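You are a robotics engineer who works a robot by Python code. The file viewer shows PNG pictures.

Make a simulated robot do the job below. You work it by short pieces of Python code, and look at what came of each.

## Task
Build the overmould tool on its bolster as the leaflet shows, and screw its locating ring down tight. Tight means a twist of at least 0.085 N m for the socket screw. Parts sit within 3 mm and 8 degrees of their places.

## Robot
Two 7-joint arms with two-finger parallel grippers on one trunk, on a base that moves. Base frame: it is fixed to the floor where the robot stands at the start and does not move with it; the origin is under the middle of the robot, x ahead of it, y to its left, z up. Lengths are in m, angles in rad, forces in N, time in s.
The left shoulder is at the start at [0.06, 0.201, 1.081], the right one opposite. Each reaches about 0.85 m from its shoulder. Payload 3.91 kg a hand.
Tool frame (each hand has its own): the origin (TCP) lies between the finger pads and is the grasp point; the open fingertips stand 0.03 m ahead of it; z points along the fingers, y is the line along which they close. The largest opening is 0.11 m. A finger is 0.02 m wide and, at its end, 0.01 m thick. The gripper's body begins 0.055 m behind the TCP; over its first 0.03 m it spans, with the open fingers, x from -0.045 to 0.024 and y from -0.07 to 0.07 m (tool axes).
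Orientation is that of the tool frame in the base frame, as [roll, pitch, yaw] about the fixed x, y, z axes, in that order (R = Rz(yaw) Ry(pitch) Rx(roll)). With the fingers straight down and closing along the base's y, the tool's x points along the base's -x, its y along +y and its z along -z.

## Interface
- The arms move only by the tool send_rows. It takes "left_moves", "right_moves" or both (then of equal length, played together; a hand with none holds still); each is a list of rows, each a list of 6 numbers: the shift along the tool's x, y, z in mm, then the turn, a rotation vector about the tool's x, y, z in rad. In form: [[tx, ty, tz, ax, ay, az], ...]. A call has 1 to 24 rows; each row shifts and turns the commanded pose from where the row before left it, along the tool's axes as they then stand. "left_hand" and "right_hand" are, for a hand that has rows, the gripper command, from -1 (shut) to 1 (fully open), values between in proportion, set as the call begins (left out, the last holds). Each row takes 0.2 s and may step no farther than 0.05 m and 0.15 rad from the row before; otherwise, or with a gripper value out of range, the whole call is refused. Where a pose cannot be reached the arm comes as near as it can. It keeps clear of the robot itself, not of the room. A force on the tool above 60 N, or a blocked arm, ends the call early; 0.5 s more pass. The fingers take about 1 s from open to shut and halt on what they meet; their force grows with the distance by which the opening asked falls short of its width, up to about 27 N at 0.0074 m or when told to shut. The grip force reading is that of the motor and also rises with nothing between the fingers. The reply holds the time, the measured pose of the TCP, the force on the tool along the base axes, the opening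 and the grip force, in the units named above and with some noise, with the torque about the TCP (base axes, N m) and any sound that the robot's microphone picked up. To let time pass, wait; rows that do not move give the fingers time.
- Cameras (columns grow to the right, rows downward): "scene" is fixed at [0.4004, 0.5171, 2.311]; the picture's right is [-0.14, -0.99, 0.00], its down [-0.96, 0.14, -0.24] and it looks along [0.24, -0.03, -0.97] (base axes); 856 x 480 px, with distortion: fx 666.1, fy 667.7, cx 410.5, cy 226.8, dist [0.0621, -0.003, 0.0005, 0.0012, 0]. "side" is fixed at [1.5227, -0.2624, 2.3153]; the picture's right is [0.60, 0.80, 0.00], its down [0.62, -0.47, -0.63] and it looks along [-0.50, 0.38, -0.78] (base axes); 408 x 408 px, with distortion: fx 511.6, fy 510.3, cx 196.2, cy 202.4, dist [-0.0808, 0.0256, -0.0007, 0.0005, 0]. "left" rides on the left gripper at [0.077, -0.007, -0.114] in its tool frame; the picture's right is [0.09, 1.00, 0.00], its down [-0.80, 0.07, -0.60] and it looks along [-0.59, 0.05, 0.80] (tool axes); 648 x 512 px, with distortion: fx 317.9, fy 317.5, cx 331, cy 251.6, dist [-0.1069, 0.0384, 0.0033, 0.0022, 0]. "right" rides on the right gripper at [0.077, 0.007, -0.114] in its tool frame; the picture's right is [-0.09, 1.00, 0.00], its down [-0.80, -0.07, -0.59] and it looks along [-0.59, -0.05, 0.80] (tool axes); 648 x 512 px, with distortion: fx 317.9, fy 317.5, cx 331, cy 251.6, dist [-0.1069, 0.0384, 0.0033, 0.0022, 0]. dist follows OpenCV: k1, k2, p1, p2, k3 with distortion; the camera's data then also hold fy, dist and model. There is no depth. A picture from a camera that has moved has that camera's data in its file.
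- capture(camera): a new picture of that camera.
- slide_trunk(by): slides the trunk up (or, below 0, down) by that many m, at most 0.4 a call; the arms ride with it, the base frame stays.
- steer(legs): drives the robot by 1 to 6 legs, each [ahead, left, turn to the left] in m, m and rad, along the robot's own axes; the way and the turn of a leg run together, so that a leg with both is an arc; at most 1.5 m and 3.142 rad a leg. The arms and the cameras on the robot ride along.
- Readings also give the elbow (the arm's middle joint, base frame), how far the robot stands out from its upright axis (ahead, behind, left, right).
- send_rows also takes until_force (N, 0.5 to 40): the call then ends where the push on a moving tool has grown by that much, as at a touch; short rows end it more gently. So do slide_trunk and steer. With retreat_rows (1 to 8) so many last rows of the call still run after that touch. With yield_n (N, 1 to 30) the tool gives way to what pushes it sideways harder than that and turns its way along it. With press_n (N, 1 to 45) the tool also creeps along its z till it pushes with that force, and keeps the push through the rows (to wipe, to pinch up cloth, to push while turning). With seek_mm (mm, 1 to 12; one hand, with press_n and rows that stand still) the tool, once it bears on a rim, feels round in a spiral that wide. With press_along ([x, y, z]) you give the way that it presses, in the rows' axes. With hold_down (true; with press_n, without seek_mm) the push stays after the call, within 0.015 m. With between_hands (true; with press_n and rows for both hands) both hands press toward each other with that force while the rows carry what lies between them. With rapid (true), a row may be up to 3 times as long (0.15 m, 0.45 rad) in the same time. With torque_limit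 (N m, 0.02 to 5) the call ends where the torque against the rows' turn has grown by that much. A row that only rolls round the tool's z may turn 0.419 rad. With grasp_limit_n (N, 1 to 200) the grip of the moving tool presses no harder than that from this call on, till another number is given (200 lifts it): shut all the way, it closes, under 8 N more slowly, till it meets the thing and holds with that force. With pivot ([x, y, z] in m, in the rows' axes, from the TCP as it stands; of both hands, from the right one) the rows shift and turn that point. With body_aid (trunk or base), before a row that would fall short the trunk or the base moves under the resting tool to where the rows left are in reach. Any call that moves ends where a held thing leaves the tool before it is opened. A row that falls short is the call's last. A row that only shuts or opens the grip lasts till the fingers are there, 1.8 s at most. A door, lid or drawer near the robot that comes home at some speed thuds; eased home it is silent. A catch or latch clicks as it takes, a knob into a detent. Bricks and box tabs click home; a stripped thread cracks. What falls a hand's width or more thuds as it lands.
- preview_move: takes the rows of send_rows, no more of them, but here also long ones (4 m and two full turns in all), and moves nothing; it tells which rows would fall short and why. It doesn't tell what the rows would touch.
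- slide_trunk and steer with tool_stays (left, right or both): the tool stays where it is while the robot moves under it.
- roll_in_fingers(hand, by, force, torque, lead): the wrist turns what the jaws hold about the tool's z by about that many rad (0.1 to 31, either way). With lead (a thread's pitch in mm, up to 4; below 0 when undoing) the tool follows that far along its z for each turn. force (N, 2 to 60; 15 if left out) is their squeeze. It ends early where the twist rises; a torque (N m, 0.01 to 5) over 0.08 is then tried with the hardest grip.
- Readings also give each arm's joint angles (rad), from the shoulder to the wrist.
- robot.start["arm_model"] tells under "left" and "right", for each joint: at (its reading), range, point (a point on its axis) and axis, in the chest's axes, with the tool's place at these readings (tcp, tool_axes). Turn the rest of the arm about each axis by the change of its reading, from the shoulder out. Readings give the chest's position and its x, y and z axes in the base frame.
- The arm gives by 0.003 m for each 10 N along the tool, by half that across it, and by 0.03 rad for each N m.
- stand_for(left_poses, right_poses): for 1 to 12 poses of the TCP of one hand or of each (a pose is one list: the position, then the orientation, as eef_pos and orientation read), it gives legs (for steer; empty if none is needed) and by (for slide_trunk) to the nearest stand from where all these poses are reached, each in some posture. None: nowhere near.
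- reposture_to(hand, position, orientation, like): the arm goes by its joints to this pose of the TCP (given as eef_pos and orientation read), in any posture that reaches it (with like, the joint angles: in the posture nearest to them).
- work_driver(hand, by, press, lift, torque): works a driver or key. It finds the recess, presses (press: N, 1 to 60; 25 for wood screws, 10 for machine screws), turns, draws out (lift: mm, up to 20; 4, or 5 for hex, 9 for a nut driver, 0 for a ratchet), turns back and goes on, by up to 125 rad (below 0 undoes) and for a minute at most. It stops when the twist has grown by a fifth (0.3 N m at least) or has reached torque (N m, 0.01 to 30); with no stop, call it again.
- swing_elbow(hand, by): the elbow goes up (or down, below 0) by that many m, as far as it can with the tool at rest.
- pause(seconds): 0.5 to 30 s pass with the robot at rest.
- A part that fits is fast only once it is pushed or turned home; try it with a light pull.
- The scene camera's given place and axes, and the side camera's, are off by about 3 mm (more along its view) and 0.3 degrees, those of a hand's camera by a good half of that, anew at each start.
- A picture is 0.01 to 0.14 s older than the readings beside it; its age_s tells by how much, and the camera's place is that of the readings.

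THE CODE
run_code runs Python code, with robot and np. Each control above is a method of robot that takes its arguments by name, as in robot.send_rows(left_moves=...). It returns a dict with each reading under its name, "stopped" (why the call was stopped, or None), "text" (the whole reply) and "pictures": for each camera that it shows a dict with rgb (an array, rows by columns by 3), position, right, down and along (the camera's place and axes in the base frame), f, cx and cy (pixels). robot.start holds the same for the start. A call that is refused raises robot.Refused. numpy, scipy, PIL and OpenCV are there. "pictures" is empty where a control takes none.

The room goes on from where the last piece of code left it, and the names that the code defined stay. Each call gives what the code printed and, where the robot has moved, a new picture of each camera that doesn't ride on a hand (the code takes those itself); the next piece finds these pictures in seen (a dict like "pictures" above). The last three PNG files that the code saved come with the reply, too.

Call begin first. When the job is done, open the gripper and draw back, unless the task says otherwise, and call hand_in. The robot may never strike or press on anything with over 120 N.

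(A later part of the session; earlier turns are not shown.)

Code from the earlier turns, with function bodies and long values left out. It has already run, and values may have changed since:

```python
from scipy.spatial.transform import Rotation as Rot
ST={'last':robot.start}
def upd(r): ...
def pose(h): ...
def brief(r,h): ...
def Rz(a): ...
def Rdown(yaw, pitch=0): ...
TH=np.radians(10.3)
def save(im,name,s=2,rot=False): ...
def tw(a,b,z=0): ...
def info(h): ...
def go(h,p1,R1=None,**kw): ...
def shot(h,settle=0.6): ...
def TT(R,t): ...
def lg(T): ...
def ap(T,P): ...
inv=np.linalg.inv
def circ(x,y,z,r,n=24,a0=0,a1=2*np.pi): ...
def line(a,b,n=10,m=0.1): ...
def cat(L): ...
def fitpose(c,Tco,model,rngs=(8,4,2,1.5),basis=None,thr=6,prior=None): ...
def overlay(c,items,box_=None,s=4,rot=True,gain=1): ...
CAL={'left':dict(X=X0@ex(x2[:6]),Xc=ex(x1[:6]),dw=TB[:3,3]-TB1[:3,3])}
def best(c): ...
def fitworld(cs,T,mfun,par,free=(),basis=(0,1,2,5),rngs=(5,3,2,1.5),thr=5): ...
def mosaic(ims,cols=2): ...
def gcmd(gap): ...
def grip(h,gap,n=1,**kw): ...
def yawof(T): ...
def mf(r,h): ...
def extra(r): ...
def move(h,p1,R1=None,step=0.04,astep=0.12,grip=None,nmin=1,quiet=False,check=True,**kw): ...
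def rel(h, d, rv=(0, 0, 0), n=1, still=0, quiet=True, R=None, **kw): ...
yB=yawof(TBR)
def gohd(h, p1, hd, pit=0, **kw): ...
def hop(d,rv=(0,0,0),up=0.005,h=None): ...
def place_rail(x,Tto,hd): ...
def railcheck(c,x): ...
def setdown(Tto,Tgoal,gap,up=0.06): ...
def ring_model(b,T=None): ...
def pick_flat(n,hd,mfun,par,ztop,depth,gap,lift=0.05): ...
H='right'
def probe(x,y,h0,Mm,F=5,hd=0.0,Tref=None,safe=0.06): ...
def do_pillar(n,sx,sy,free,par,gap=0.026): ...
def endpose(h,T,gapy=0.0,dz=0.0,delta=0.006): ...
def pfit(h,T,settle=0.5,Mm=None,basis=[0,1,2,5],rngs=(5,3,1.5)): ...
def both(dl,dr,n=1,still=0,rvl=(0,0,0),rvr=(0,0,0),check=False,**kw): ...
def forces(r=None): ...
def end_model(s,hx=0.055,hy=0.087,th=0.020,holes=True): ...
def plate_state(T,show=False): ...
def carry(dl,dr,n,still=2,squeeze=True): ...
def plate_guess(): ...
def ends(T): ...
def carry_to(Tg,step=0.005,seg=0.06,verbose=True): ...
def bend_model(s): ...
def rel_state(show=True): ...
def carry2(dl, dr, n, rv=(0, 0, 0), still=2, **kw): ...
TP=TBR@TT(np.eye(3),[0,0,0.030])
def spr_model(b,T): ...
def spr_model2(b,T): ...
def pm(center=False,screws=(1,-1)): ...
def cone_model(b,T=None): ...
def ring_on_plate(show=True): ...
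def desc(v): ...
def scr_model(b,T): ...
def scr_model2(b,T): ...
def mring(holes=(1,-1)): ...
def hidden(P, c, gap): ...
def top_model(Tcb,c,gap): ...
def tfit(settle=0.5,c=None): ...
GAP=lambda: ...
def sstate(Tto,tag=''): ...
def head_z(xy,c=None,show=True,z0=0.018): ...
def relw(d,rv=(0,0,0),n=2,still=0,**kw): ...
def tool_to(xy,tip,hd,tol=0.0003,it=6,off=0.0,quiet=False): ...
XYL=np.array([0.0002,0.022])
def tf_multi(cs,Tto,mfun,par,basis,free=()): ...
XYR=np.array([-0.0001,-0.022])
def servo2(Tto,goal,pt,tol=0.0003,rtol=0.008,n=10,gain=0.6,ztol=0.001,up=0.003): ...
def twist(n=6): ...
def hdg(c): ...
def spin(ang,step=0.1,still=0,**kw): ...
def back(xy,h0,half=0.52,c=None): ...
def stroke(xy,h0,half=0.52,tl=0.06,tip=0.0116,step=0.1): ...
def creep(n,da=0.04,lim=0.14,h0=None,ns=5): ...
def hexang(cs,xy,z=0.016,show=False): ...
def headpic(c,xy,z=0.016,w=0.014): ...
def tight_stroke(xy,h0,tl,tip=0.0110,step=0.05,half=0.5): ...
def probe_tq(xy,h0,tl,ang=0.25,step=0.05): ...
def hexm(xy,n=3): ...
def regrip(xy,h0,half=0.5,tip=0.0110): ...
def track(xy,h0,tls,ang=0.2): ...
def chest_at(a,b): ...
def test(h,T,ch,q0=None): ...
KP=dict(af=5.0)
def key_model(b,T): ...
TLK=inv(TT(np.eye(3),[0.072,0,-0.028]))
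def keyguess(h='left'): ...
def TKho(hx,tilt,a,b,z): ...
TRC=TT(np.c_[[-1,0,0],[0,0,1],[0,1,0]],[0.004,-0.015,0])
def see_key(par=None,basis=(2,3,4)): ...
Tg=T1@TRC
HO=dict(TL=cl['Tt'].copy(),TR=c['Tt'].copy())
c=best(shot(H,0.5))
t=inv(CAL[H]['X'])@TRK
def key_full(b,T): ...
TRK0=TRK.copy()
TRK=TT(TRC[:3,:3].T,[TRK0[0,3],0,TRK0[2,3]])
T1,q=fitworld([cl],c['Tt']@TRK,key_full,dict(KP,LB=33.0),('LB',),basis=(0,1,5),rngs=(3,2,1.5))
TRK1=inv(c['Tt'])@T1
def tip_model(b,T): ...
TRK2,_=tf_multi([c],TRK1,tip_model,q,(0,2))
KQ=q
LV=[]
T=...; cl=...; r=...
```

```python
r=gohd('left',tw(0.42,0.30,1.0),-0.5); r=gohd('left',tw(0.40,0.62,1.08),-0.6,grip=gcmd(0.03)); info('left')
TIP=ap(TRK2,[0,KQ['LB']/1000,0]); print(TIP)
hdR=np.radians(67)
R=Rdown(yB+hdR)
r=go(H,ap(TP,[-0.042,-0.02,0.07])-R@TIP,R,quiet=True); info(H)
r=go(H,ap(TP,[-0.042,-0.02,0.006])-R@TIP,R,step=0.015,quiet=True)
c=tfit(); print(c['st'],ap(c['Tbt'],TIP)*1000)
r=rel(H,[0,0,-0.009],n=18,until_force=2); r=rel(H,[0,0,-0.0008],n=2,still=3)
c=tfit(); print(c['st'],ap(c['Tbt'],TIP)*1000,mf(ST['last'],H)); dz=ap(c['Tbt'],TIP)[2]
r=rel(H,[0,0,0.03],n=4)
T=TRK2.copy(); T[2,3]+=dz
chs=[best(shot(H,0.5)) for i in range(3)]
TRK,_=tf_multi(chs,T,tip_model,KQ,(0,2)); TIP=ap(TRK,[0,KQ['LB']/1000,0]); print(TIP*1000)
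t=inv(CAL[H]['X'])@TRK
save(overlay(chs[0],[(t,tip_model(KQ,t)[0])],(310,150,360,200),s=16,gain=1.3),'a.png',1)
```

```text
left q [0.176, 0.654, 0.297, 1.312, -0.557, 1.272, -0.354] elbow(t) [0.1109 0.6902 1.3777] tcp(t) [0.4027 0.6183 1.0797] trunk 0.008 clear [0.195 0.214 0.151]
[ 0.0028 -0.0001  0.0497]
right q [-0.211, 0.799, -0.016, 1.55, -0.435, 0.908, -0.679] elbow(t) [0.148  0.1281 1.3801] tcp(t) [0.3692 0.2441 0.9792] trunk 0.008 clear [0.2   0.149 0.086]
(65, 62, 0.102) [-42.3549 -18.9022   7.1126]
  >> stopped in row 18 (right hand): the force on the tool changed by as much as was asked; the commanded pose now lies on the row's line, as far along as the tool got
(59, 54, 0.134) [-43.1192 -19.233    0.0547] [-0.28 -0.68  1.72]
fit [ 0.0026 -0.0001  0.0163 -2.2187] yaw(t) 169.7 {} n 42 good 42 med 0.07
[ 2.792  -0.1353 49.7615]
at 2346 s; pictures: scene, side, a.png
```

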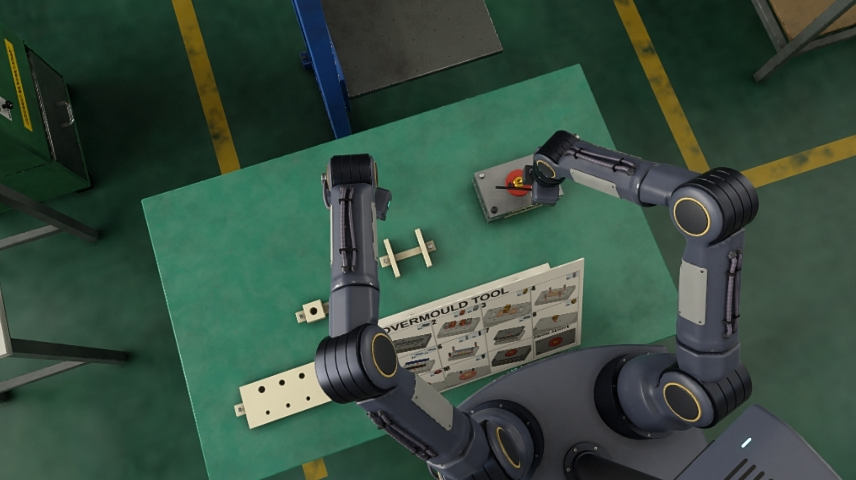

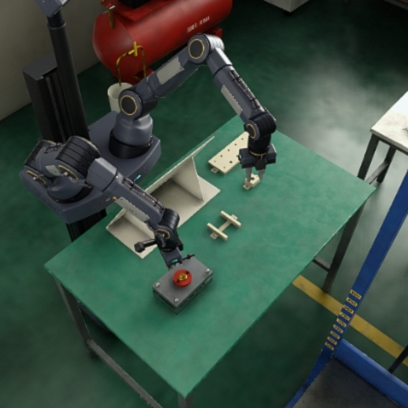

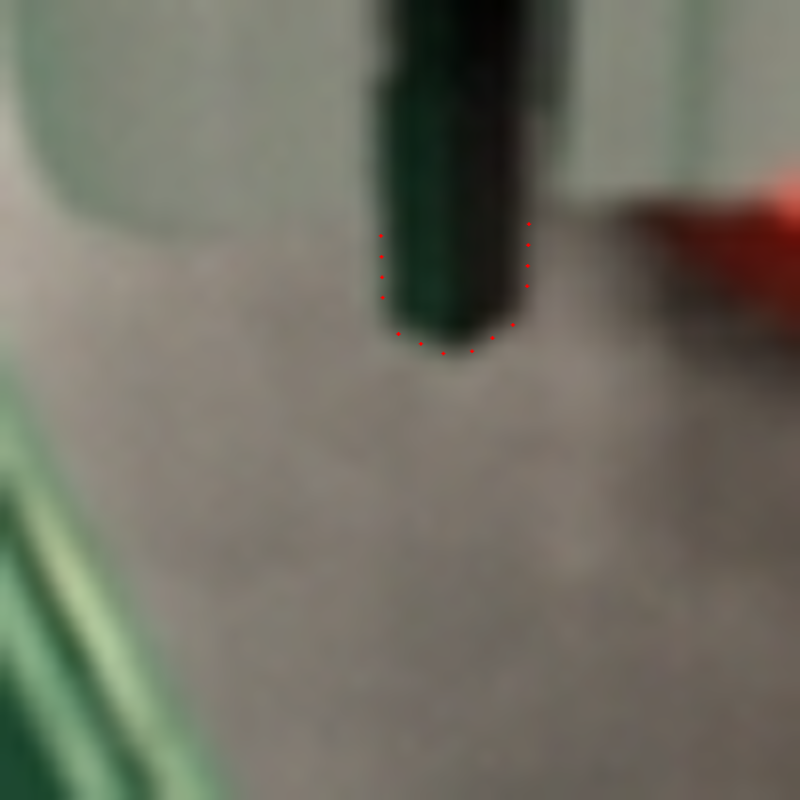

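```python
def kstate(tag='',settle=0.5):
    c=tfit(settle); tip=ap(c['Tbt'],TIP); print(tag,c['st'],'tip',(tip*1000).round(2),'hd',round(np.degrees(hdg(c)),1),'F',(TP[:3,:3].T@mf(ST['last'],H)).round(2),'gap',GAP()); return c,tip
def key_over(xy,hd,tol=0.0002,n=12):
    R=Rdown(yB+hd)
    r=go(H,ap(TP,[xy[0],xy[1],0.035])-R@TIP,R,quiet=True); r=move(H,ap(TP,[xy[0],xy[1],0.021])-R@TIP,R,step=0.006,quiet=True)
    for i in range(n):
        c,tip=kstate(i); e=tip-np.r_[xy,0.0172]; rv=Rot.from_matrix(Rdown(hd)@c['Tbt'][:3,:3].T).as_rotvec()
        if np.abs(e[:2]).max()<tol and abs(e[2])<0.0008 and np.abs(rv).max()<0.01 or i==n-1: break
        rv=rv*(np.abs(rv)>0.005); lever=tip-c['Tbt'][:3,3]
        hop(TP[:3,:3]@((-e-np.cross(rv,lever))*(1 if i==0 else 0.6)),TP[:3,:3]@rv,up=0.003)
    return c,tip
XR=np.array([-0.0001,-0.0219]); XL=np.array([0.0001,0.0221])
c,tip=key_over(XR,hdR)
ims=[overlay(c,[(inv(CAL[H]['X'])@TRK,tip_model(KQ,None)[0]),(c['Tcb'],circ(XR[0],XR[1],0.0155,0.005,16)[0])],(305,145,365,205),s=9,gain=1.5)]
r=rel(H,[0,0,-(tip[2]-0.0125)],n=14,until_force=3,yield_n=1.0); c,tip=kstate('down')
ims.append(overlay(c,[(inv(CAL[H]['X'])@TRK,tip_model(KQ,None)[0]),(c['Tcb'],circ(XR[0],XR[1],0.0155,0.005,16)[0])],(305,145,365,205),s=9,gain=1.5))
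save(mosaic(ims,2),'a.png',1)
```

```text
0 (110, 108, 0.083) tip [ -0.3  -23.69  21.73] hd 67.1 F [-0.35  0.08 -0.33] gap 0.0043
1 (112, 110, 0.113) tip [ -0.74 -22.14  17.23] hd 67.1 F [-0.41 -0.23 -0.25] gap 0.0043
2 (113, 107, 0.093) tip [  0.69 -22.01  16.97] hd 67.1 F [ 0.14 -0.33 -0.33] gap 0.0043
3 (114, 109, 0.106) tip [ -0.13 -22.01  17.78] hd 67.1 F [-0.45 -0.29 -0.37] gap 0.0043
down (111, 106, 0.093) tip [  0.02 -22.13  12.45] hd 67.1 F [ 0.69 -0.29 -0.24] gap 0.0043
at 2358 s; pictures: scene, side, a.png
```

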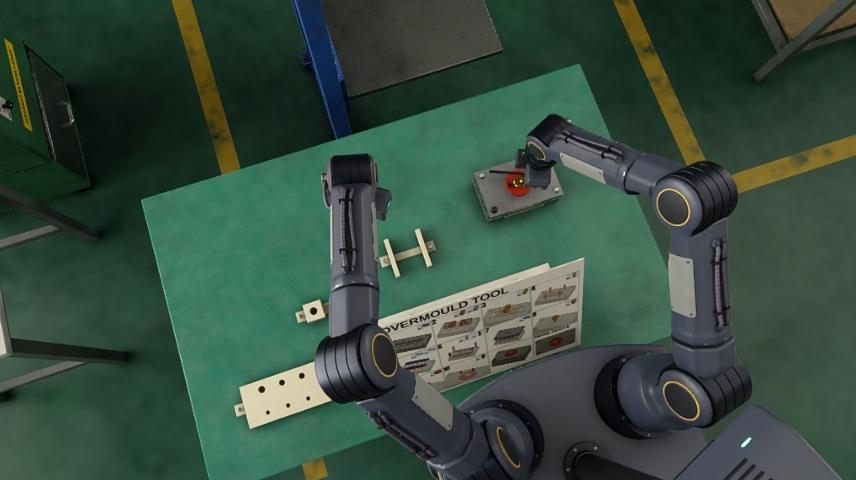

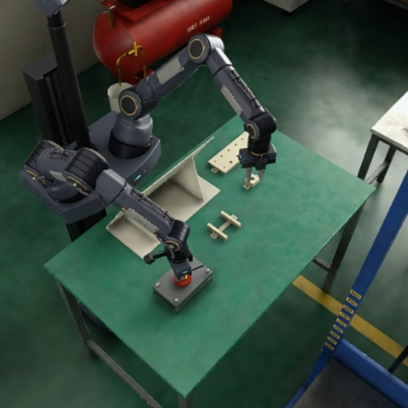

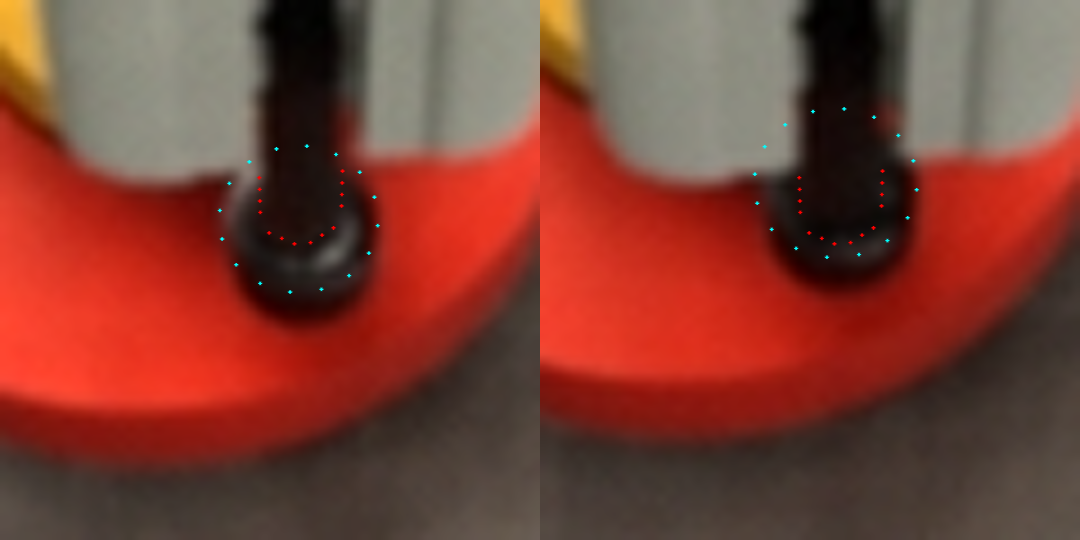

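```python
def ktwist(n=6):
    v=[];F=[]
    for i in range(n):
        r=upd(robot.pause(seconds=0.5)); R=pose(H)[1]; f=mf(r,H); t=np.array(r[H+'_ft_torque'])
        v.append((t+np.cross(-(R@TIP),f))[2]); F.append(f)
    return np.mean(v),np.std(v)/np.sqrt(n),(TP[:3,:3].T@np.mean(F,0)).round(1)
def kspin(ang,step=0.02,**kw):
    n=max(1,int(np.ceil(abs(ang)/step-1e-6)))
    r=upd(robot.send_rows(right_moves=[[0,0,0,0,0,ang/n]]*n,pivot=[float(v) for v in TIP],**kw)); extra(r); return r
r=rel(H,[0,0,-0.002],n=8,until_force=2); c,tip=kstate('seat'); print(ktwist())
LOG=[]
for i in range(8):
    r=kspin(0.04,torque_limit=0.15); t_=ktwist(); c=tfit(0); print('hd %.1f'%np.degrees(hdg(c)),'first',r[H+'_ft_torque'][2],'twist %.3f +- %.3f'%t_[:2],t_[2],'gap',GAP(),(ap(c['Tbt'],TIP)*1000).round(1))
    if t_[0]>0.125 or r['stopped']: break
```

```text
>> stopped in row 8 (right hand): the force on the tool changed by as much as was asked; the commanded pose now lies on the row's line, as far along as the tool got
seat (112, 107, 0.099) tip [  0.03 -22.13  12.1 ] hd 67.1 F [ 0.92  1.05 -0.67] gap 0.0043
(np.float64(4.473052531027219e-05), np.float64(0.007985005757503869), array([ 0.9,  0.8, -0.6]))
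hd 64.8 first 0.01 twist 0.004 +- 0.006 [ 1.2  0.8 -0.6] gap 0.0043 [  0.  -22.1  12.2]
hd 62.5 first 0.05 twist 0.014 +- 0.006 [ 1.4  0.8 -0.9] gap 0.0043 [  0.  -22.1  12.2]
hd 60.3 first 0.09 twist 0.031 +- 0.010 [ 1.4  0.7 -0.8] gap 0.0043 [  0.1 -22.2  12.4]
hd 58.0 first 0.08 twist 0.023 +- 0.010 [ 1.2  0.7 -0.9] gap 0.0043 [  0.1 -21.9  12.2]
hd 55.9 first 0.1 twist 0.029 +- 0.010 [ 1.2  0.4 -0.7] gap 0.0043 [  0.1 -22.   12.1]
hd 53.3 first 0.08 twist 0.046 +- 0.011 [ 1.3  0.5 -0.8] gap 0.0043 [  0.2 -22.   12.2]
hd 51.1 first 0.13 twist 0.045 +- 0.013 [1.2 0.5 2.1] gap 0.0043 [  0.1 -22.   12. ]
hd 49.0 first 0.09 twist 0.043 +- 0.010 [ 1.2  0.5 -0.9] gap 0.0043 [  0.1 -22.1  12. ]
at 2394 s; pictures: scene, side
```

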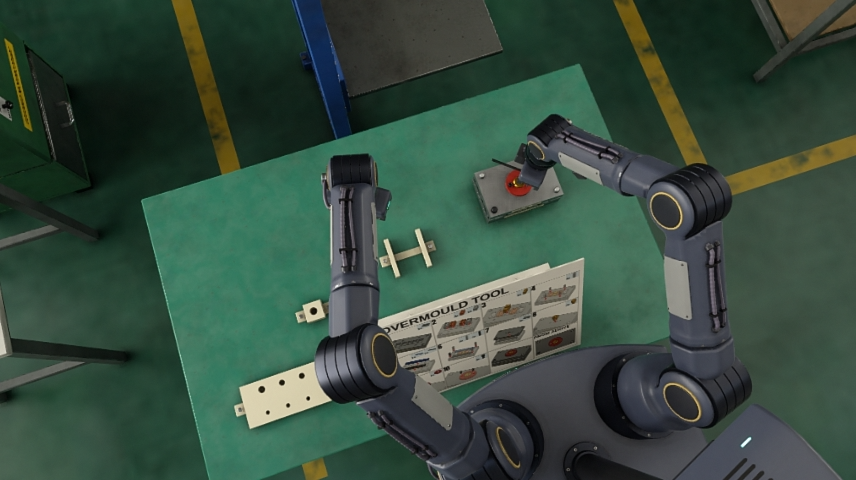

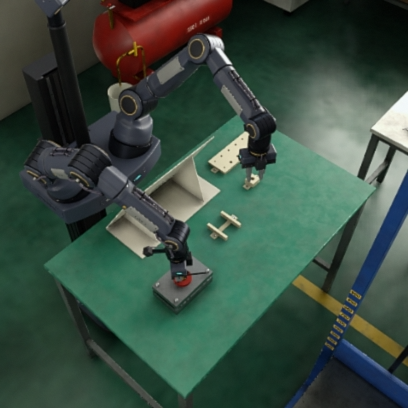

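```python
def kturn(ang,step,tl):
    t0=ktwist(4); c=tfit(0); r=kspin(ang,step,torque_limit=tl); f=r[H+'_ft_torque'][2]; c2=tfit(0)
    print('start %.3f'%t0[0],'limit',tl,'turned %.3f'%(hdg(c)-hdg(c2)),'hd %.1f'%np.degrees(hdg(c2)),'stopped',bool(r['stopped']),'end reading',f,'F',r[H+'_force'],'gap',GAP(),(ap(c2['Tbt'],TIP)*1000).round(1)); return r,c2
r,c=kturn(0.3,0.05,0.14)
if not r['stopped']: r,c=kturn(0.3,0.05,0.14)
t=inv(CAL[H]['X'])@TRK
save(overlay(c,[(t,key_model(KP,t)[0][::3])],(280,100,400,230),s=7,gain=1.4),'a.png',1)
```

```text
start 0.038 limit 0.14 turned 0.298 hd 32.0 stopped False end reading 0.15 F [0.3, -1.4, 2.6] gap 0.0043 [  0.1 -22.1  11.9]
  >> stopped in row 4 (right hand): the torque grew by the amount asked; the commanded pose is now the measured one
start 0.035 limit 0.14 turned 0.132 hd 24.1 stopped True end reading 0.07 F [1.4, -0.5, -1.0] gap 0.0044 [  0.1 -22.2  11.9]
at 2402 s; pictures: scene, side, a.png
```

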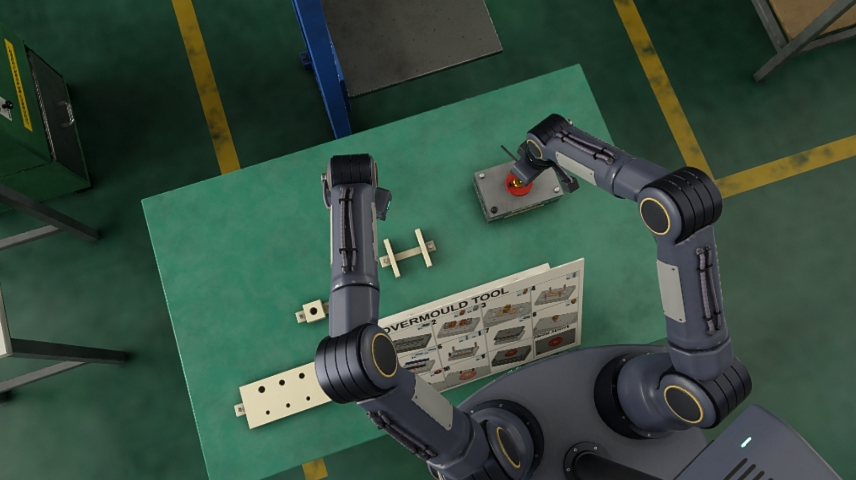

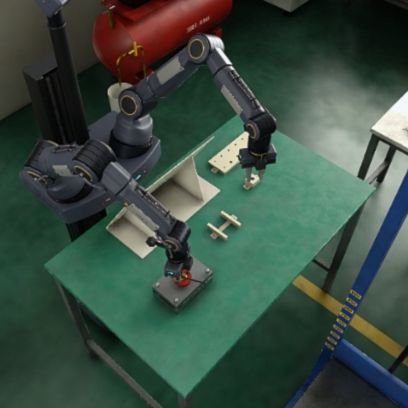

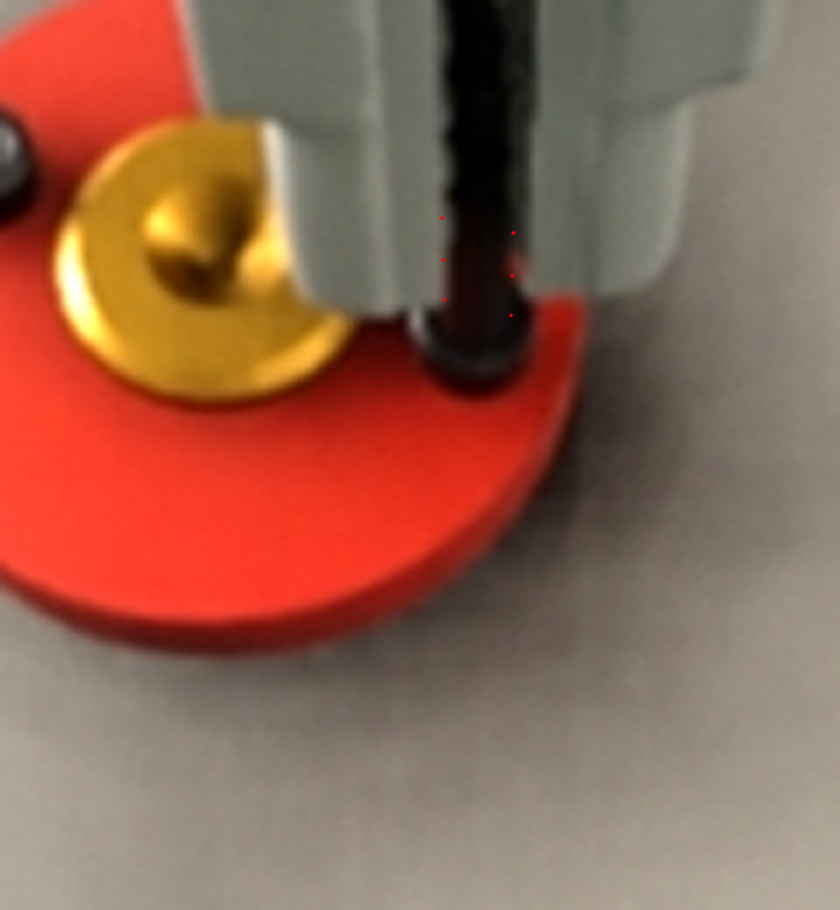

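```python
for i in range(2):
    r=kspin(0.05,0.017); f=[r[H+'_ft_torque'][2]]
    for k in range(5):
        r=upd(robot.pause(seconds=0.5)); f.append(r[H+'_ft_torque'][2])
    print(f)
r=kspin(-0.03,0.015); print(ktwist(4))
r=rel(H,[0,0,0.007],n=14,until_force=5,yield_n=1.5); print(r['stopped']); c,tip=kstate('out')
```

```text
[0.19, 0.12, 0.1, 0.08, 0.06, 0.05]
[0.13, 0.11, 0.11, 0.08, 0.06, 0.05]
(np.float64(0.022964043122106682), np.float64(0.004032313558048947), array([-0.5, -2.2, -0.5]))
None
out (130, 116, 0.091) tip [  0.04 -22.16  12.24] hd 19.7 F [-0.43 -1.98 -3.34] gap 0.0043
at 2415 s; pictures: scene, side
```

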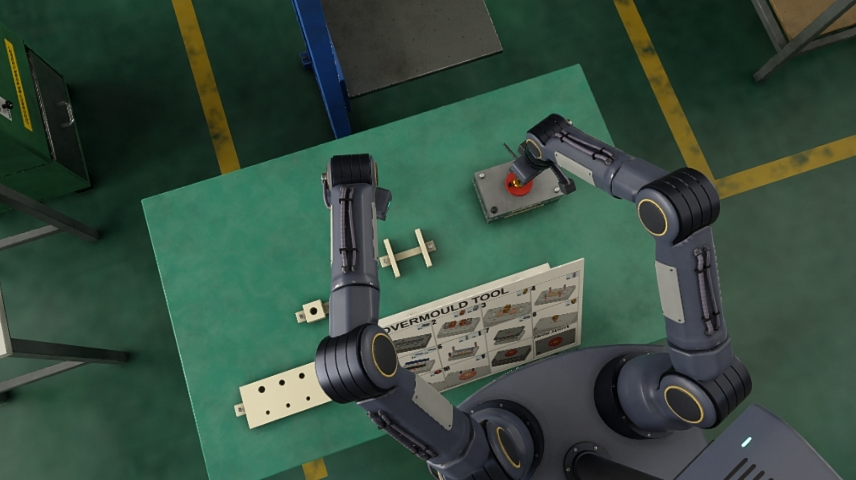

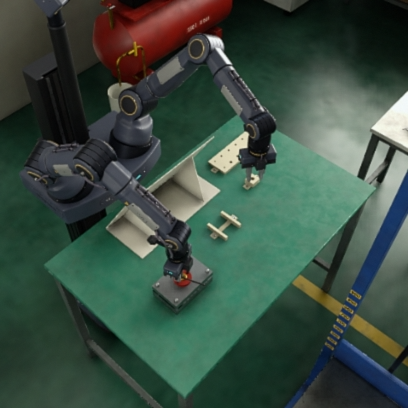

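```python
r=kspin(-0.025,0.0125); print(ktwist(3)); c,tip=kstate('eased')
f=TP[:3,:3].T@mf(ST['last'],H)
r=rel(H,TP[:3,:3]@np.r_[f[:2]*0.00015,0.001],n=3,still=3); c,tip=kstate('eased')
if tip[2]<0.017:
    r=rel(H,[0,0,0.005],n=10,until_force=5); c,tip=kstate('up')
```

```text
(np.float64(0.01854951464758162), np.float64(0.005547997980777627), array([ 0.1, -1.9, -0.6]))
eased (132, 117, 0.12) tip [  0.03 -22.08  12.38] hd 21.3 F [-0.3  -1.97 -0.25] gap 0.0043
eased (131, 118, 0.098) tip [  0.08 -22.21  12.88] hd 21.3 F [-2.33  0.72 -2.53] gap 0.0043
up (129, 117, 0.088) tip [  0.31 -22.53  17.88] hd 21.4 F [-0.55  0.03 -0.26] gap 0.0043
at 2423 s; pictures: scene, side
```

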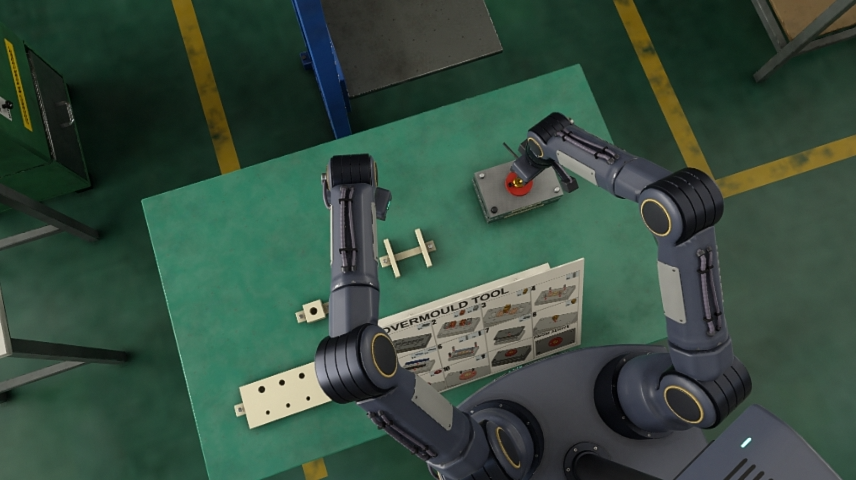

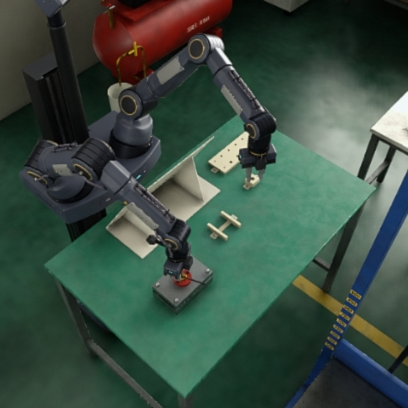

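```python
r=rel(H,[0,0,0.025],n=4)
hdL=np.radians(71); R=Rdown(yB+hdL)
r=go(H,ap(TP,[-0.035,0.03,0.045])-R@TIP,R,quiet=True)
chs=[best(shot(H,0.5)) for i in range(3)]
T,_=tf_multi(chs,TRK,tip_model,KQ,(0,2)); tip_new=ap(T,[0,KQ['LB']/1000,0]); print(TIP*1000,tip_new*1000)
if np.abs(tip_new-TIP).max()<0.0004:
    TRK=T; TIP=tip_new
    c,tip=key_over(XL,hdL)
    r=rel(H,[0,0,-(tip[2]-0.0125)],n=14,until_force=3,yield_n=1.0); c,tip=kstate('down')
    save(overlay(c,[(inv(CAL[H]['X'])@TRK,tip_model(KQ,None)[0]),(c['Tcb'],circ(XL[0],XL[1],0.0155,0.005,16)[0])],(305,145,365,205),s=9,gain=1.5),'a.png',1)
```

```text
fit [ 0.0025  0.      0.0163 -2.2187] yaw(t) 169.7 {} n 42 good 42 med 0.13
[ 2.792  -0.1353 49.7615] [ 2.7173  0.0061 49.7619]
0 (175, 164, 0.091) tip [ 0.11 22.98 20.37] hd 71.0 F [ 0.    0.08 -0.21] gap 0.0043
1 (171, 162, 0.089) tip [-0.3  20.87 16.72] hd 71.0 F [-0.05  0.04 -0.25] gap 0.0043
2 (173, 165, 0.089) tip [-0.62 21.99 17.75] hd 71.0 F [-0.17 -0.55 -0.24] gap 0.0043
3 (172, 160, 0.091) tip [ 0.33 22.22 17.79] hd 71.0 F [ 0.18  0.22 -0.41] gap 0.0043
4 (171, 163, 0.078) tip [-0.34 22.21 17.57] hd 71.0 F [ 0.06 -0.24 -0.03] gap 0.0043
5 (171, 162, 0.094) tip [ 0.76 21.72 17.07] hd 71.0 F [-0.   -0.22  0.37] gap 0.0043
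6 (170, 164, 0.087) tip [-0.37 22.2  16.65] hd 71.0 F [ 0.23 -0.19 -0.5 ] gap 0.0043
7 (173, 166, 0.096) tip [ 0.38 22.34 17.15] hd 71.0 F [-0.04 -0.24 -0.49] gap 0.0043
8 (173, 164, 0.086) tip [-0.4  21.74 17.31] hd 71.0 F [-0.04  0.07 -0.18] gap 0.0043
9 (173, 165, 0.091) tip [ 0.23 22.74 17.68] hd 71.0 F [-0.34  0.06 -0.25] gap 0.0043
10 (171, 164, 0.086) tip [-0.33 22.22 16.82] hd 71.0 F [ 0.16  0.24 -0.18] gap 0.0043
11 (172, 164, 0.087) tip [ 0.65 21.66 16.87] hd 71.0 F [-0.02 -0.31 -0.52] gap 0.0043
down (170, 160, 0.091) tip [-0.02 22.04 13.75] hd 71.0 F [-0.13 -0.1   0.19] gap 0.0043
at 2457 s; pictures: scene, side, a.png
```

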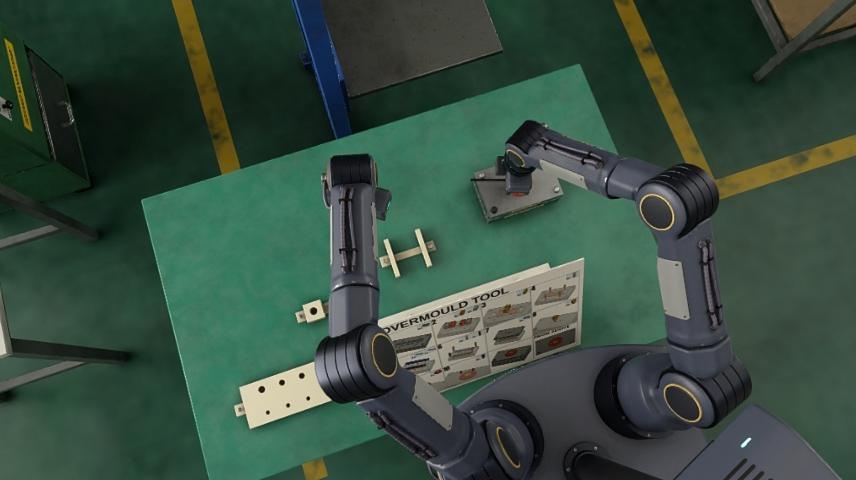

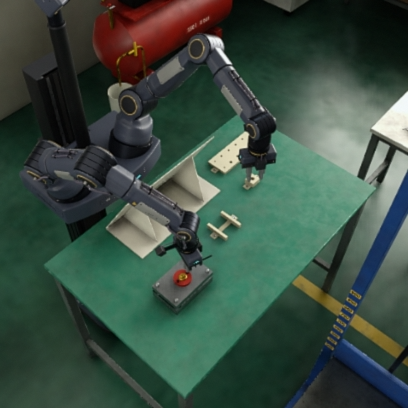

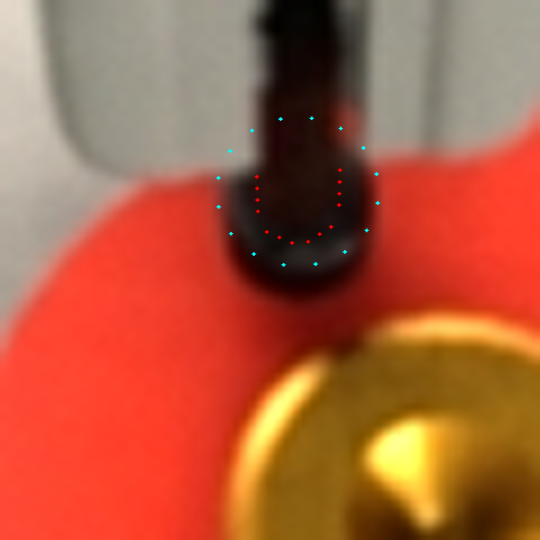

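```python
r=rel(H,[0,0,-0.002],n=8,until_force=2); c,tip=kstate('seat')
assert tip[2]<0.013
for i in range(4):
    r,c=kturn(0.3,0.05,0.14)
    if r['stopped'] or r[H+'_ft_torque'][2]>0.18: break
```

```text
seat (170, 162, 0.073) tip [-0.09 22.13 12.25] hd 71.0 F [ 0.61 -0.32 -0.27] gap 0.0043
start -0.004 limit 0.14 turned 0.296 hd 54.1 stopped False end reading 0.1 F [0.3, 0.1, -0.8] gap 0.0043 [-0.  22.1 12.2]
start 0.035 limit 0.14 turned 0.291 hd 37.2 stopped False end reading 0.13 F [0.7, 0.5, -1.5] gap 0.0043 [-0.2 22.1 12.3]
  >> stopped in row 6 (right hand): the torque grew by the amount asked; the commanded pose is now the measured one
start 0.054 limit 0.14 turned 0.249 hd 22.8 stopped True end reading 0.03 F [0.2, -0.1, 0.1] gap 0.0043 [-0.2 22.1 12.3]
at 2473 s; pictures: scene, side
```

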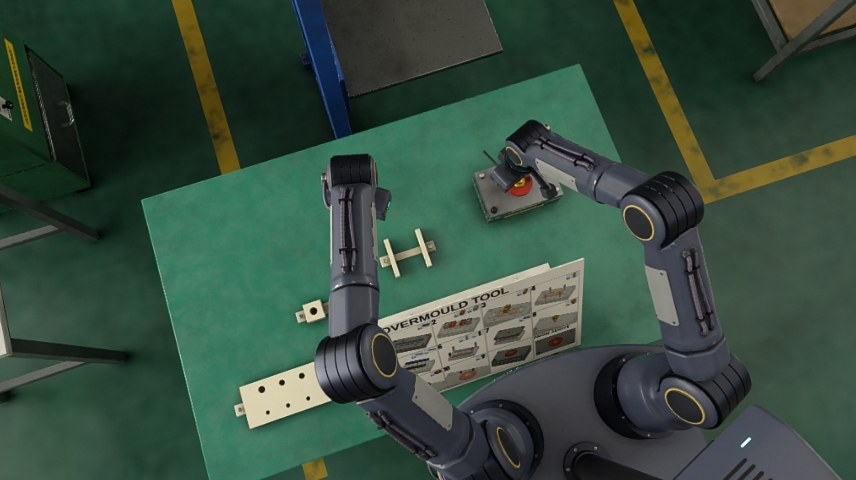

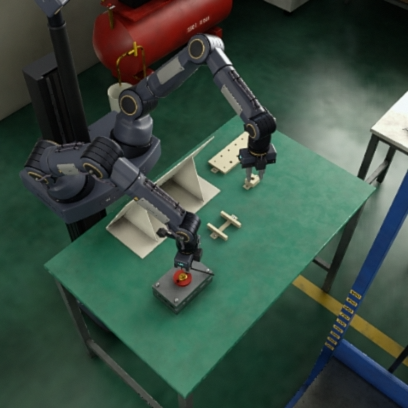

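```python
for i in range(2):
    r=kspin(0.05,0.017); f=[r[H+'_ft_torque'][2]]
    for k in range(5):
        r=upd(robot.pause(seconds=0.5)); f.append(r[H+'_ft_torque'][2])
    print(f)
r=kspin(-0.05,0.0125); print(ktwist(4)); c,tip=kstate('eased')
f=TP[:3,:3].T@mf(ST['last'],H)
r=rel(H,TP[:3,:3]@np.r_[f[:2]*0.00015,0.001],n=3,still=3); c,tip=kstate('eased')
r=rel(H,[0,0,0.006],n=12,until_force=6); c,tip=kstate('up')
```

```text
[0.18, 0.16, 0.1, 0.07, 0.08, 0.06]
[0.18, 0.08, 0.11, 0.09, 0.09, 0.11]
(np.float64(0.004491212004686544), np.float64(0.0036047056553208043), array([-0.2, -2.2, -0.4]))
eased (153, 147, 0.078) tip [-0.15 22.08 12.33] hd 20.3 F [-0.16 -2.35 -0.5 ] gap 0.0043
eased (152, 144, 0.084) tip [-0.11 21.99 12.98] hd 20.3 F [-1.43  0.2  -2.23] gap 0.0043
up (159, 148, 0.078) tip [ 0.2  21.94 19.66] hd 20.3 F [-0.29 -0.02 -0.18] gap 0.0043
at 2488 s; pictures: scene, side
```

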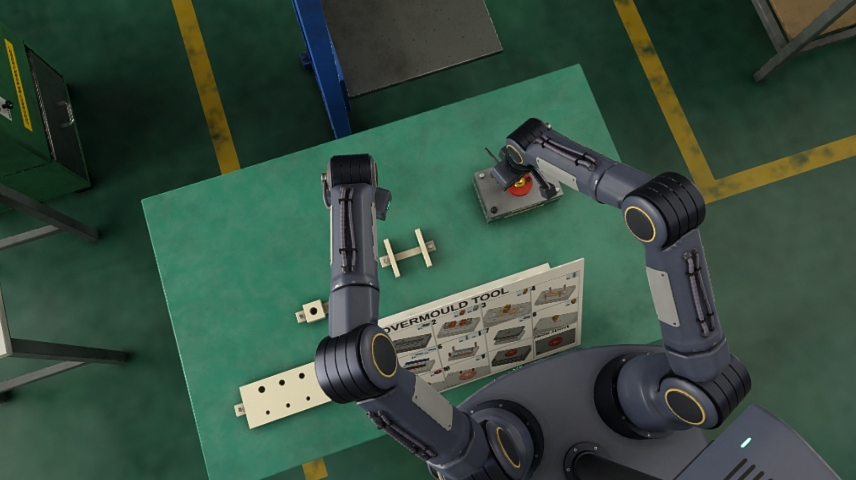

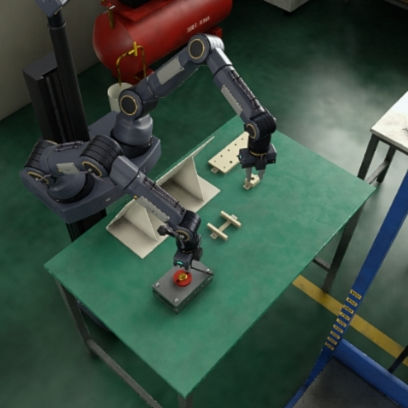

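```python
r=rel(H,[0,0,0.016],n=3)
c,tip=key_over(XR,np.radians(21.5),tol=0.0004)
r=rel(H,[0,0,-(tip[2]-0.0125)],n=14,until_force=3,yield_n=1.0); c,tip=kstate('down')
if tip[2]<0.0148:
    r=rel(H,[0,0,-(tip[2]-0.012)],n=6,until_force=2); c,tip=kstate('seat')
    for i in range(4):
        r=kspin(0.05,0.017); f=[r[H+'_ft_torque'][2]]
        for k in range(2):
            r=upd(robot.pause(seconds=0.5)); f.append(r[H+'_ft_torque'][2])
        c=tfit(0); print(round(np.degrees(hdg(c)),1),f)
        if f[0]>0.15: break
```

```text
0 (132, 122, 0.093) tip [ -0.03 -22.27  21.47] hd 21.7 F [-0.02  0.03 -0.21] gap 0.0043
1 (133, 119, 0.089) tip [  0.15 -22.22  16.15] hd 22.2 F [ 0.1  -0.06 -0.44] gap 0.0043
2 (134, 119, 0.103) tip [  0.59 -22.1   16.62] hd 21.3 F [-0.12  0.   -0.73] gap 0.0043
3 (131, 118, 0.071) tip [ -0.96 -22.23  17.83] hd 21.4 F [ 0.12  0.28 -0.15] gap 0.0043
4 (128, 115, 0.093) tip [  0.32 -21.24  16.95] hd 21.4 F [-0.01  0.05 -0.29] gap 0.0043
5 (135, 122, 0.101) tip [  0.26 -22.5   17.42] hd 21.4 F [ 0.4   0.14 -0.22] gap 0.0043
6 (132, 118, 0.085) tip [ -0.27 -22.11  16.77] hd 21.3 F [-0.03 -0.18 -0.38] gap 0.0043
down (133, 118, 0.081) tip [ -0.04 -22.02  14.48] hd 21.4 F [ 0.82 -0.24  2.35] gap 0.0043
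  >> stopped in row 4 (right hand): the force on the tool changed by as much as was asked; the commanded pose now lies on the row's line, as far along as the tool got
seat (132, 116, 0.087) tip [ -0.32 -22.15  14.76] hd 21.3 F [0.44 0.28 0.04] gap 0.0043
18.3 [-0.02, -0.01, 0.01]
15.7 [-0.02, 0.01, 0.01]
12.6 [-0.03, -0.03, 0.03]
9.9 [0.03, 0.01, 0.01]
at 2517 s; pictures: scene, side
```

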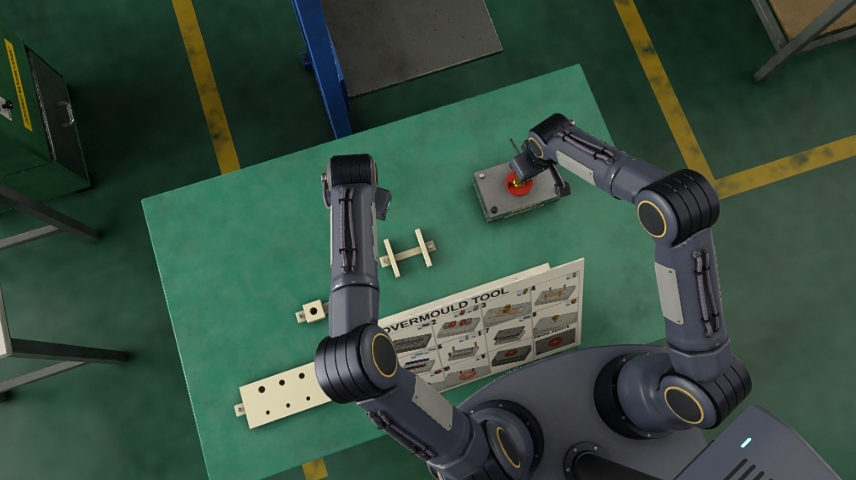

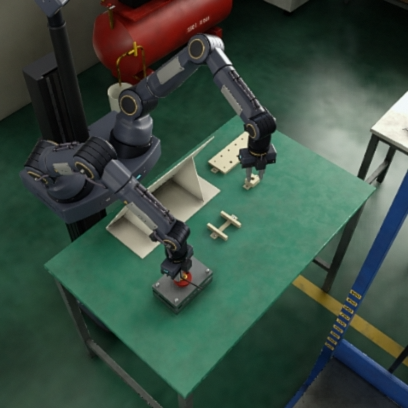

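```python
c,tip=kstate('now')
r=rel(H,[0,0,0.03],n=8,until_force=6)
r=gohd(H,tw(0.42,0.2,1.02),0.8); r=gohd(H,tw(0.42,0.02,1.05),1.57)
def sockets(hds=(-0.8,-0.3,-1.3)):
    LV=[]
    r=gohd('left',tw(0.42,0.35,1.02),-0.8,grip=gcmd(0.07))
    for hd_ in hds:
        R=Rdown(TH+hd_); r=gohd('left',ap(TP,[0,0,0.03+0.024])-R[:,0]*0.02,hd_)
        for k in range(2):
            cl=best(shot('left',0.5)); T=inv(cl['T'])@TP
            Mm=top_model(T,cl,0.07); T,st=fitpose(cl,T,Mm,rngs=(4,2.5),basis=[0,1,2,5]); cl['Tcb'],cl['st']=fitpose(cl,T,top_model(T,cl,0.07),rngs=(2,1.5),basis=[0,1,2,5]); LV.append(cl)
    save(mosaic([headpic(c_,xy) for xy in (XL,XR) for c_ in LV[::2]],len(hds)),'a.png',1.3)
    return LV
def hex_model(b,T):
    rc=b['af']/1000/np.sqrt(3); an=np.radians(np.arange(7)*60.0)
    Ls=[line((rc*np.cos(an[i]),rc*np.sin(an[i]),0),(rc*np.cos(an[i+1]),rc*np.sin(an[i+1]),0),5,0.15) for i in range(6)]
    P,Tn=cat(Ls); return P,Tn,np.ones(len(P))
def hexfit(cs,xy,z=0.0155):
    cc=[]; out=[]
    for c in cs: d=dict(c); d['T']=inv(c['Tcb']); cc.append(d)
    import io,contextlib
    for a0 in (0,20,40):
        with contextlib.redirect_stdout(io.StringIO()): T,q=fitworld(cc,TT(Rz(np.radians(a0)),[xy[0],xy[1],z]),hex_model,dict(af=5.4),('af',),basis=(0,1,5),rngs=(2,1.5,1.5,1.0,1.0))
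        out.append((round(np.degrees(yawof(T))%60,1),round(q['af'],2)))
    return [(float(a),float(b)) for a,b in out]
LV0=LV; LV=sockets()
for nm,V_ in (('before',LV0),('after',LV)):
    print(nm,'left',hexfit(V_,XL),'right',hexfit(V_,XR))
```

```text
now (139, 136, 0.087) tip [  0.01 -22.    14.67] hd 9.9 F [1.26 0.61 2.13] gap 0.0043
before left [(14.0, 5.33), (13.3, 5.34), (14.2, 5.34)] right [(6.9, 5.97), (9.8, 5.94), (34.7, 6.2)]
after left [(44.5, 5.68), (25.1, 5.65), (26.6, 5.65)] right [(10.5, 6.01), (29.6, 6.35), (43.7, 6.36)]
at 2533 s; pictures: scene, side, a.png
```

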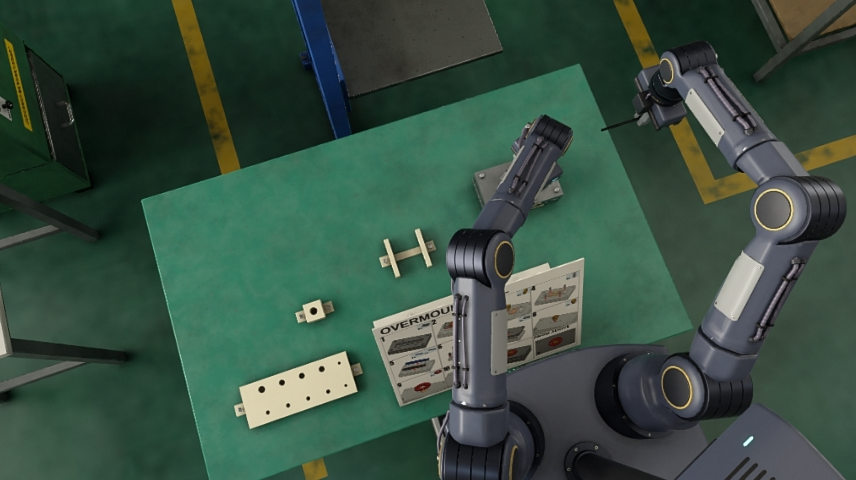

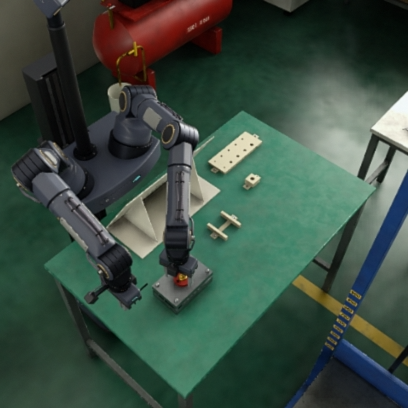

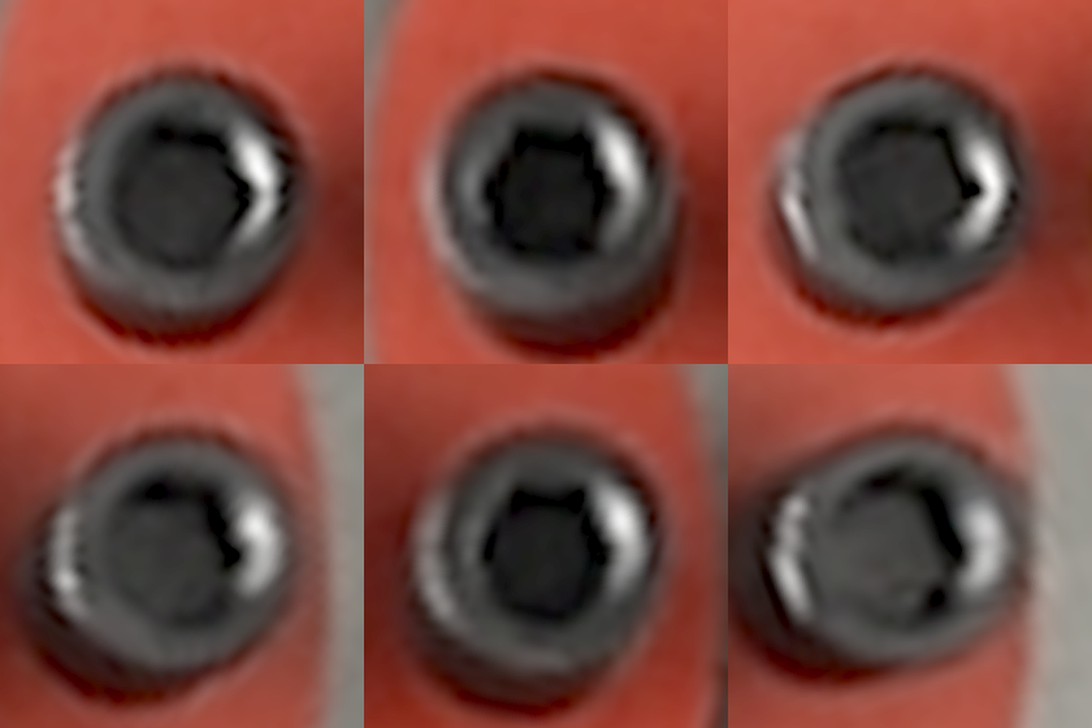

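```python
r=gohd('left',tw(0.42,0.30,1.0),-0.8); r=gohd('left',tw(0.40,0.62,1.08),-0.6,grip=gcmd(0.03))
r=gohd(H,tw(0.42,0.2,1.0),0.8)
c,tip=key_over(XR,np.radians(28),tol=0.00035)
r=rel(H,[0,0,-(tip[2]-0.0125)],n=14,until_force=3,yield_n=1.0); c,tip=kstate('down')
if tip[2]<0.0142:
    r=rel(H,[0,0,-(tip[2]-0.012)],n=6,until_force=2); c,tip=kstate('seat')
    for i in range(5):
        r=kspin(0.05,0.017); f=[r[H+'_ft_torque'][2]]
        for k in range(2):
            r=upd(robot.pause(seconds=0.5)); f.append(r[H+'_ft_torque'][2])
        c=tfit(0); print(round(np.degrees(hdg(c)),1),f)
        if f[0]>0.15: break
```

```text
0 (126, 117, 0.091) tip [ -0.99 -24.84  20.5 ] hd 28.2 F [-0.4   0.37 -0.2 ] gap 0.0043
1 (125, 114, 0.097) tip [ -0.06 -22.22  16.44] hd 28.2 F [ 0.1   0.15 -0.29] gap 0.0043
down (126, 116, 0.1) tip [ -0.24 -21.92  12.5 ] hd 28.2 F [ 1.25  0.48 -0.43] gap 0.0043
  >> stopped in row 4 (right hand): the force on the tool changed by as much as was asked; the commanded pose now lies on the row's line, as far along as the tool got
seat (126, 119, 0.1) tip [ -0.08 -22.06  12.03] hd 28.2 F [-1.05  0.75  0.78] gap 0.0043
25.4 [0.0, 0.02, -0.03]
22.8 [0.03, 0.02, 0.01]
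19.8 [0.1, 0.07, 0.12]
17.2 [0.2, 0.13, 0.13]
at 2556 s; pictures: scene, side
```

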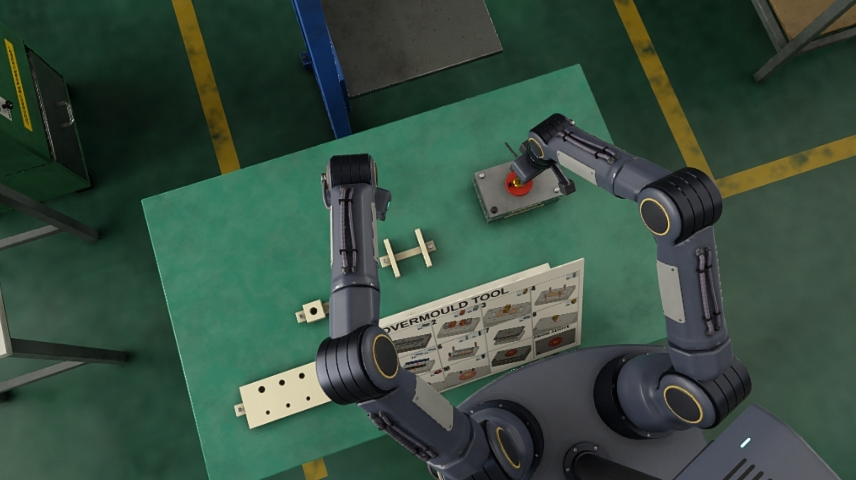

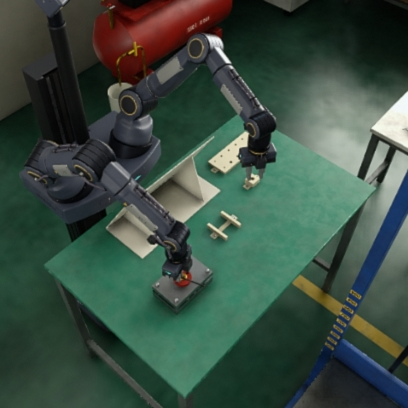

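```python
r=kspin(-0.10,0.02); print(ktwist(3)); c,tip=kstate('eased')
f=TP[:3,:3].T@mf(ST['last'],H)
r=rel(H,TP[:3,:3]@np.r_[f[:2]*0.00015,0.001],n=3,still=3)
r=rel(H,[0,0,0.006],n=12,until_force=6); c,tip=kstate('up')
assert tip[2]>0.0165
r=rel(H,[0,0,0.05],n=5)
r=gohd(H,tw(0.42,0.28,1.03),1.5); r=gohd(H,tw(0.44,0.32,1.04),2.6)
r=go(H,HO['TR'][:3,3],HO['TR'][:3,:3],step=0.02,quiet=True); info(H)
TLK2=inv(TT(np.eye(3),[0.068,0,-0.027]))
c=best(shot(H,0.5)); TLg=c['Tt']@TRK@inv(TLK2)
Tpre=TLg@TT(np.eye(3),[-0.03,0,-0.10])
r=go('left',Tpre[:3,3],Tpre[:3,:3],quiet=True,grip=gcmd(0.09)); info('left')
Tpre=TLg@TT(np.eye(3),[-0.03,0,-0.045])
r=go('left',Tpre[:3,3],Tpre[:3,:3],step=0.015,quiet=True)
c=best(shot(H,0.5)); cl=best(shot('left',0))
T1,q=fitworld([cl],c['Tt']@TRK,key_full,KQ,(),basis=(0,1,5),rngs=(4,2,1.5)); print((lg(inv(c['Tt']@TRK)@T1)*1000).round(1))
t=inv(cl['T'])@T1; save(overlay(cl,[(t,key_full(KQ,t)[0][::2])],(180,60,480,330),s=3,gain=1.3),'a.png',1)
```

```text
(np.float64(-0.009486388505129255), np.float64(0.004503447529157541), array([ 0.9,  0.6, -0.8]))
eased (130, 119, 0.098) tip [ -0.16 -22.17  12.18] hd 22.4 F [ 0.64  0.37 -0.15] gap 0.0043
up (136, 121, 0.097) tip [  0.24 -22.35  18.18] hd 22.4 F [ 0.32 -0.22 -0.68] gap 0.0043
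right q [0.016, 1.045, 0.548, 1.295, -0.534, 0.731, -2.239] elbow(t) [0.2036 0.0998 1.2953] tcp(t) [0.4426 0.4073 1.0021] trunk 0.008 clear [0.164 0.153 0.186]
left q [0.374, 1.143, 0.532, 0.766, 0.138, 1.651, -0.325] elbow(t) [0.1952 0.7186 1.2305] tcp(t) [0.4446 0.5279 1.0541] trunk 0.008 clear [0.092 0.112 0.177]
fit [0.8233 0.3727 0.9875 1.5162] yaw(t) 161.8 {} n 84 good 83 med 0.1
[-0.9  0.9 -0.   0.  -0.  -6.5]
at 2577 s; pictures: scene, side, a.png
```

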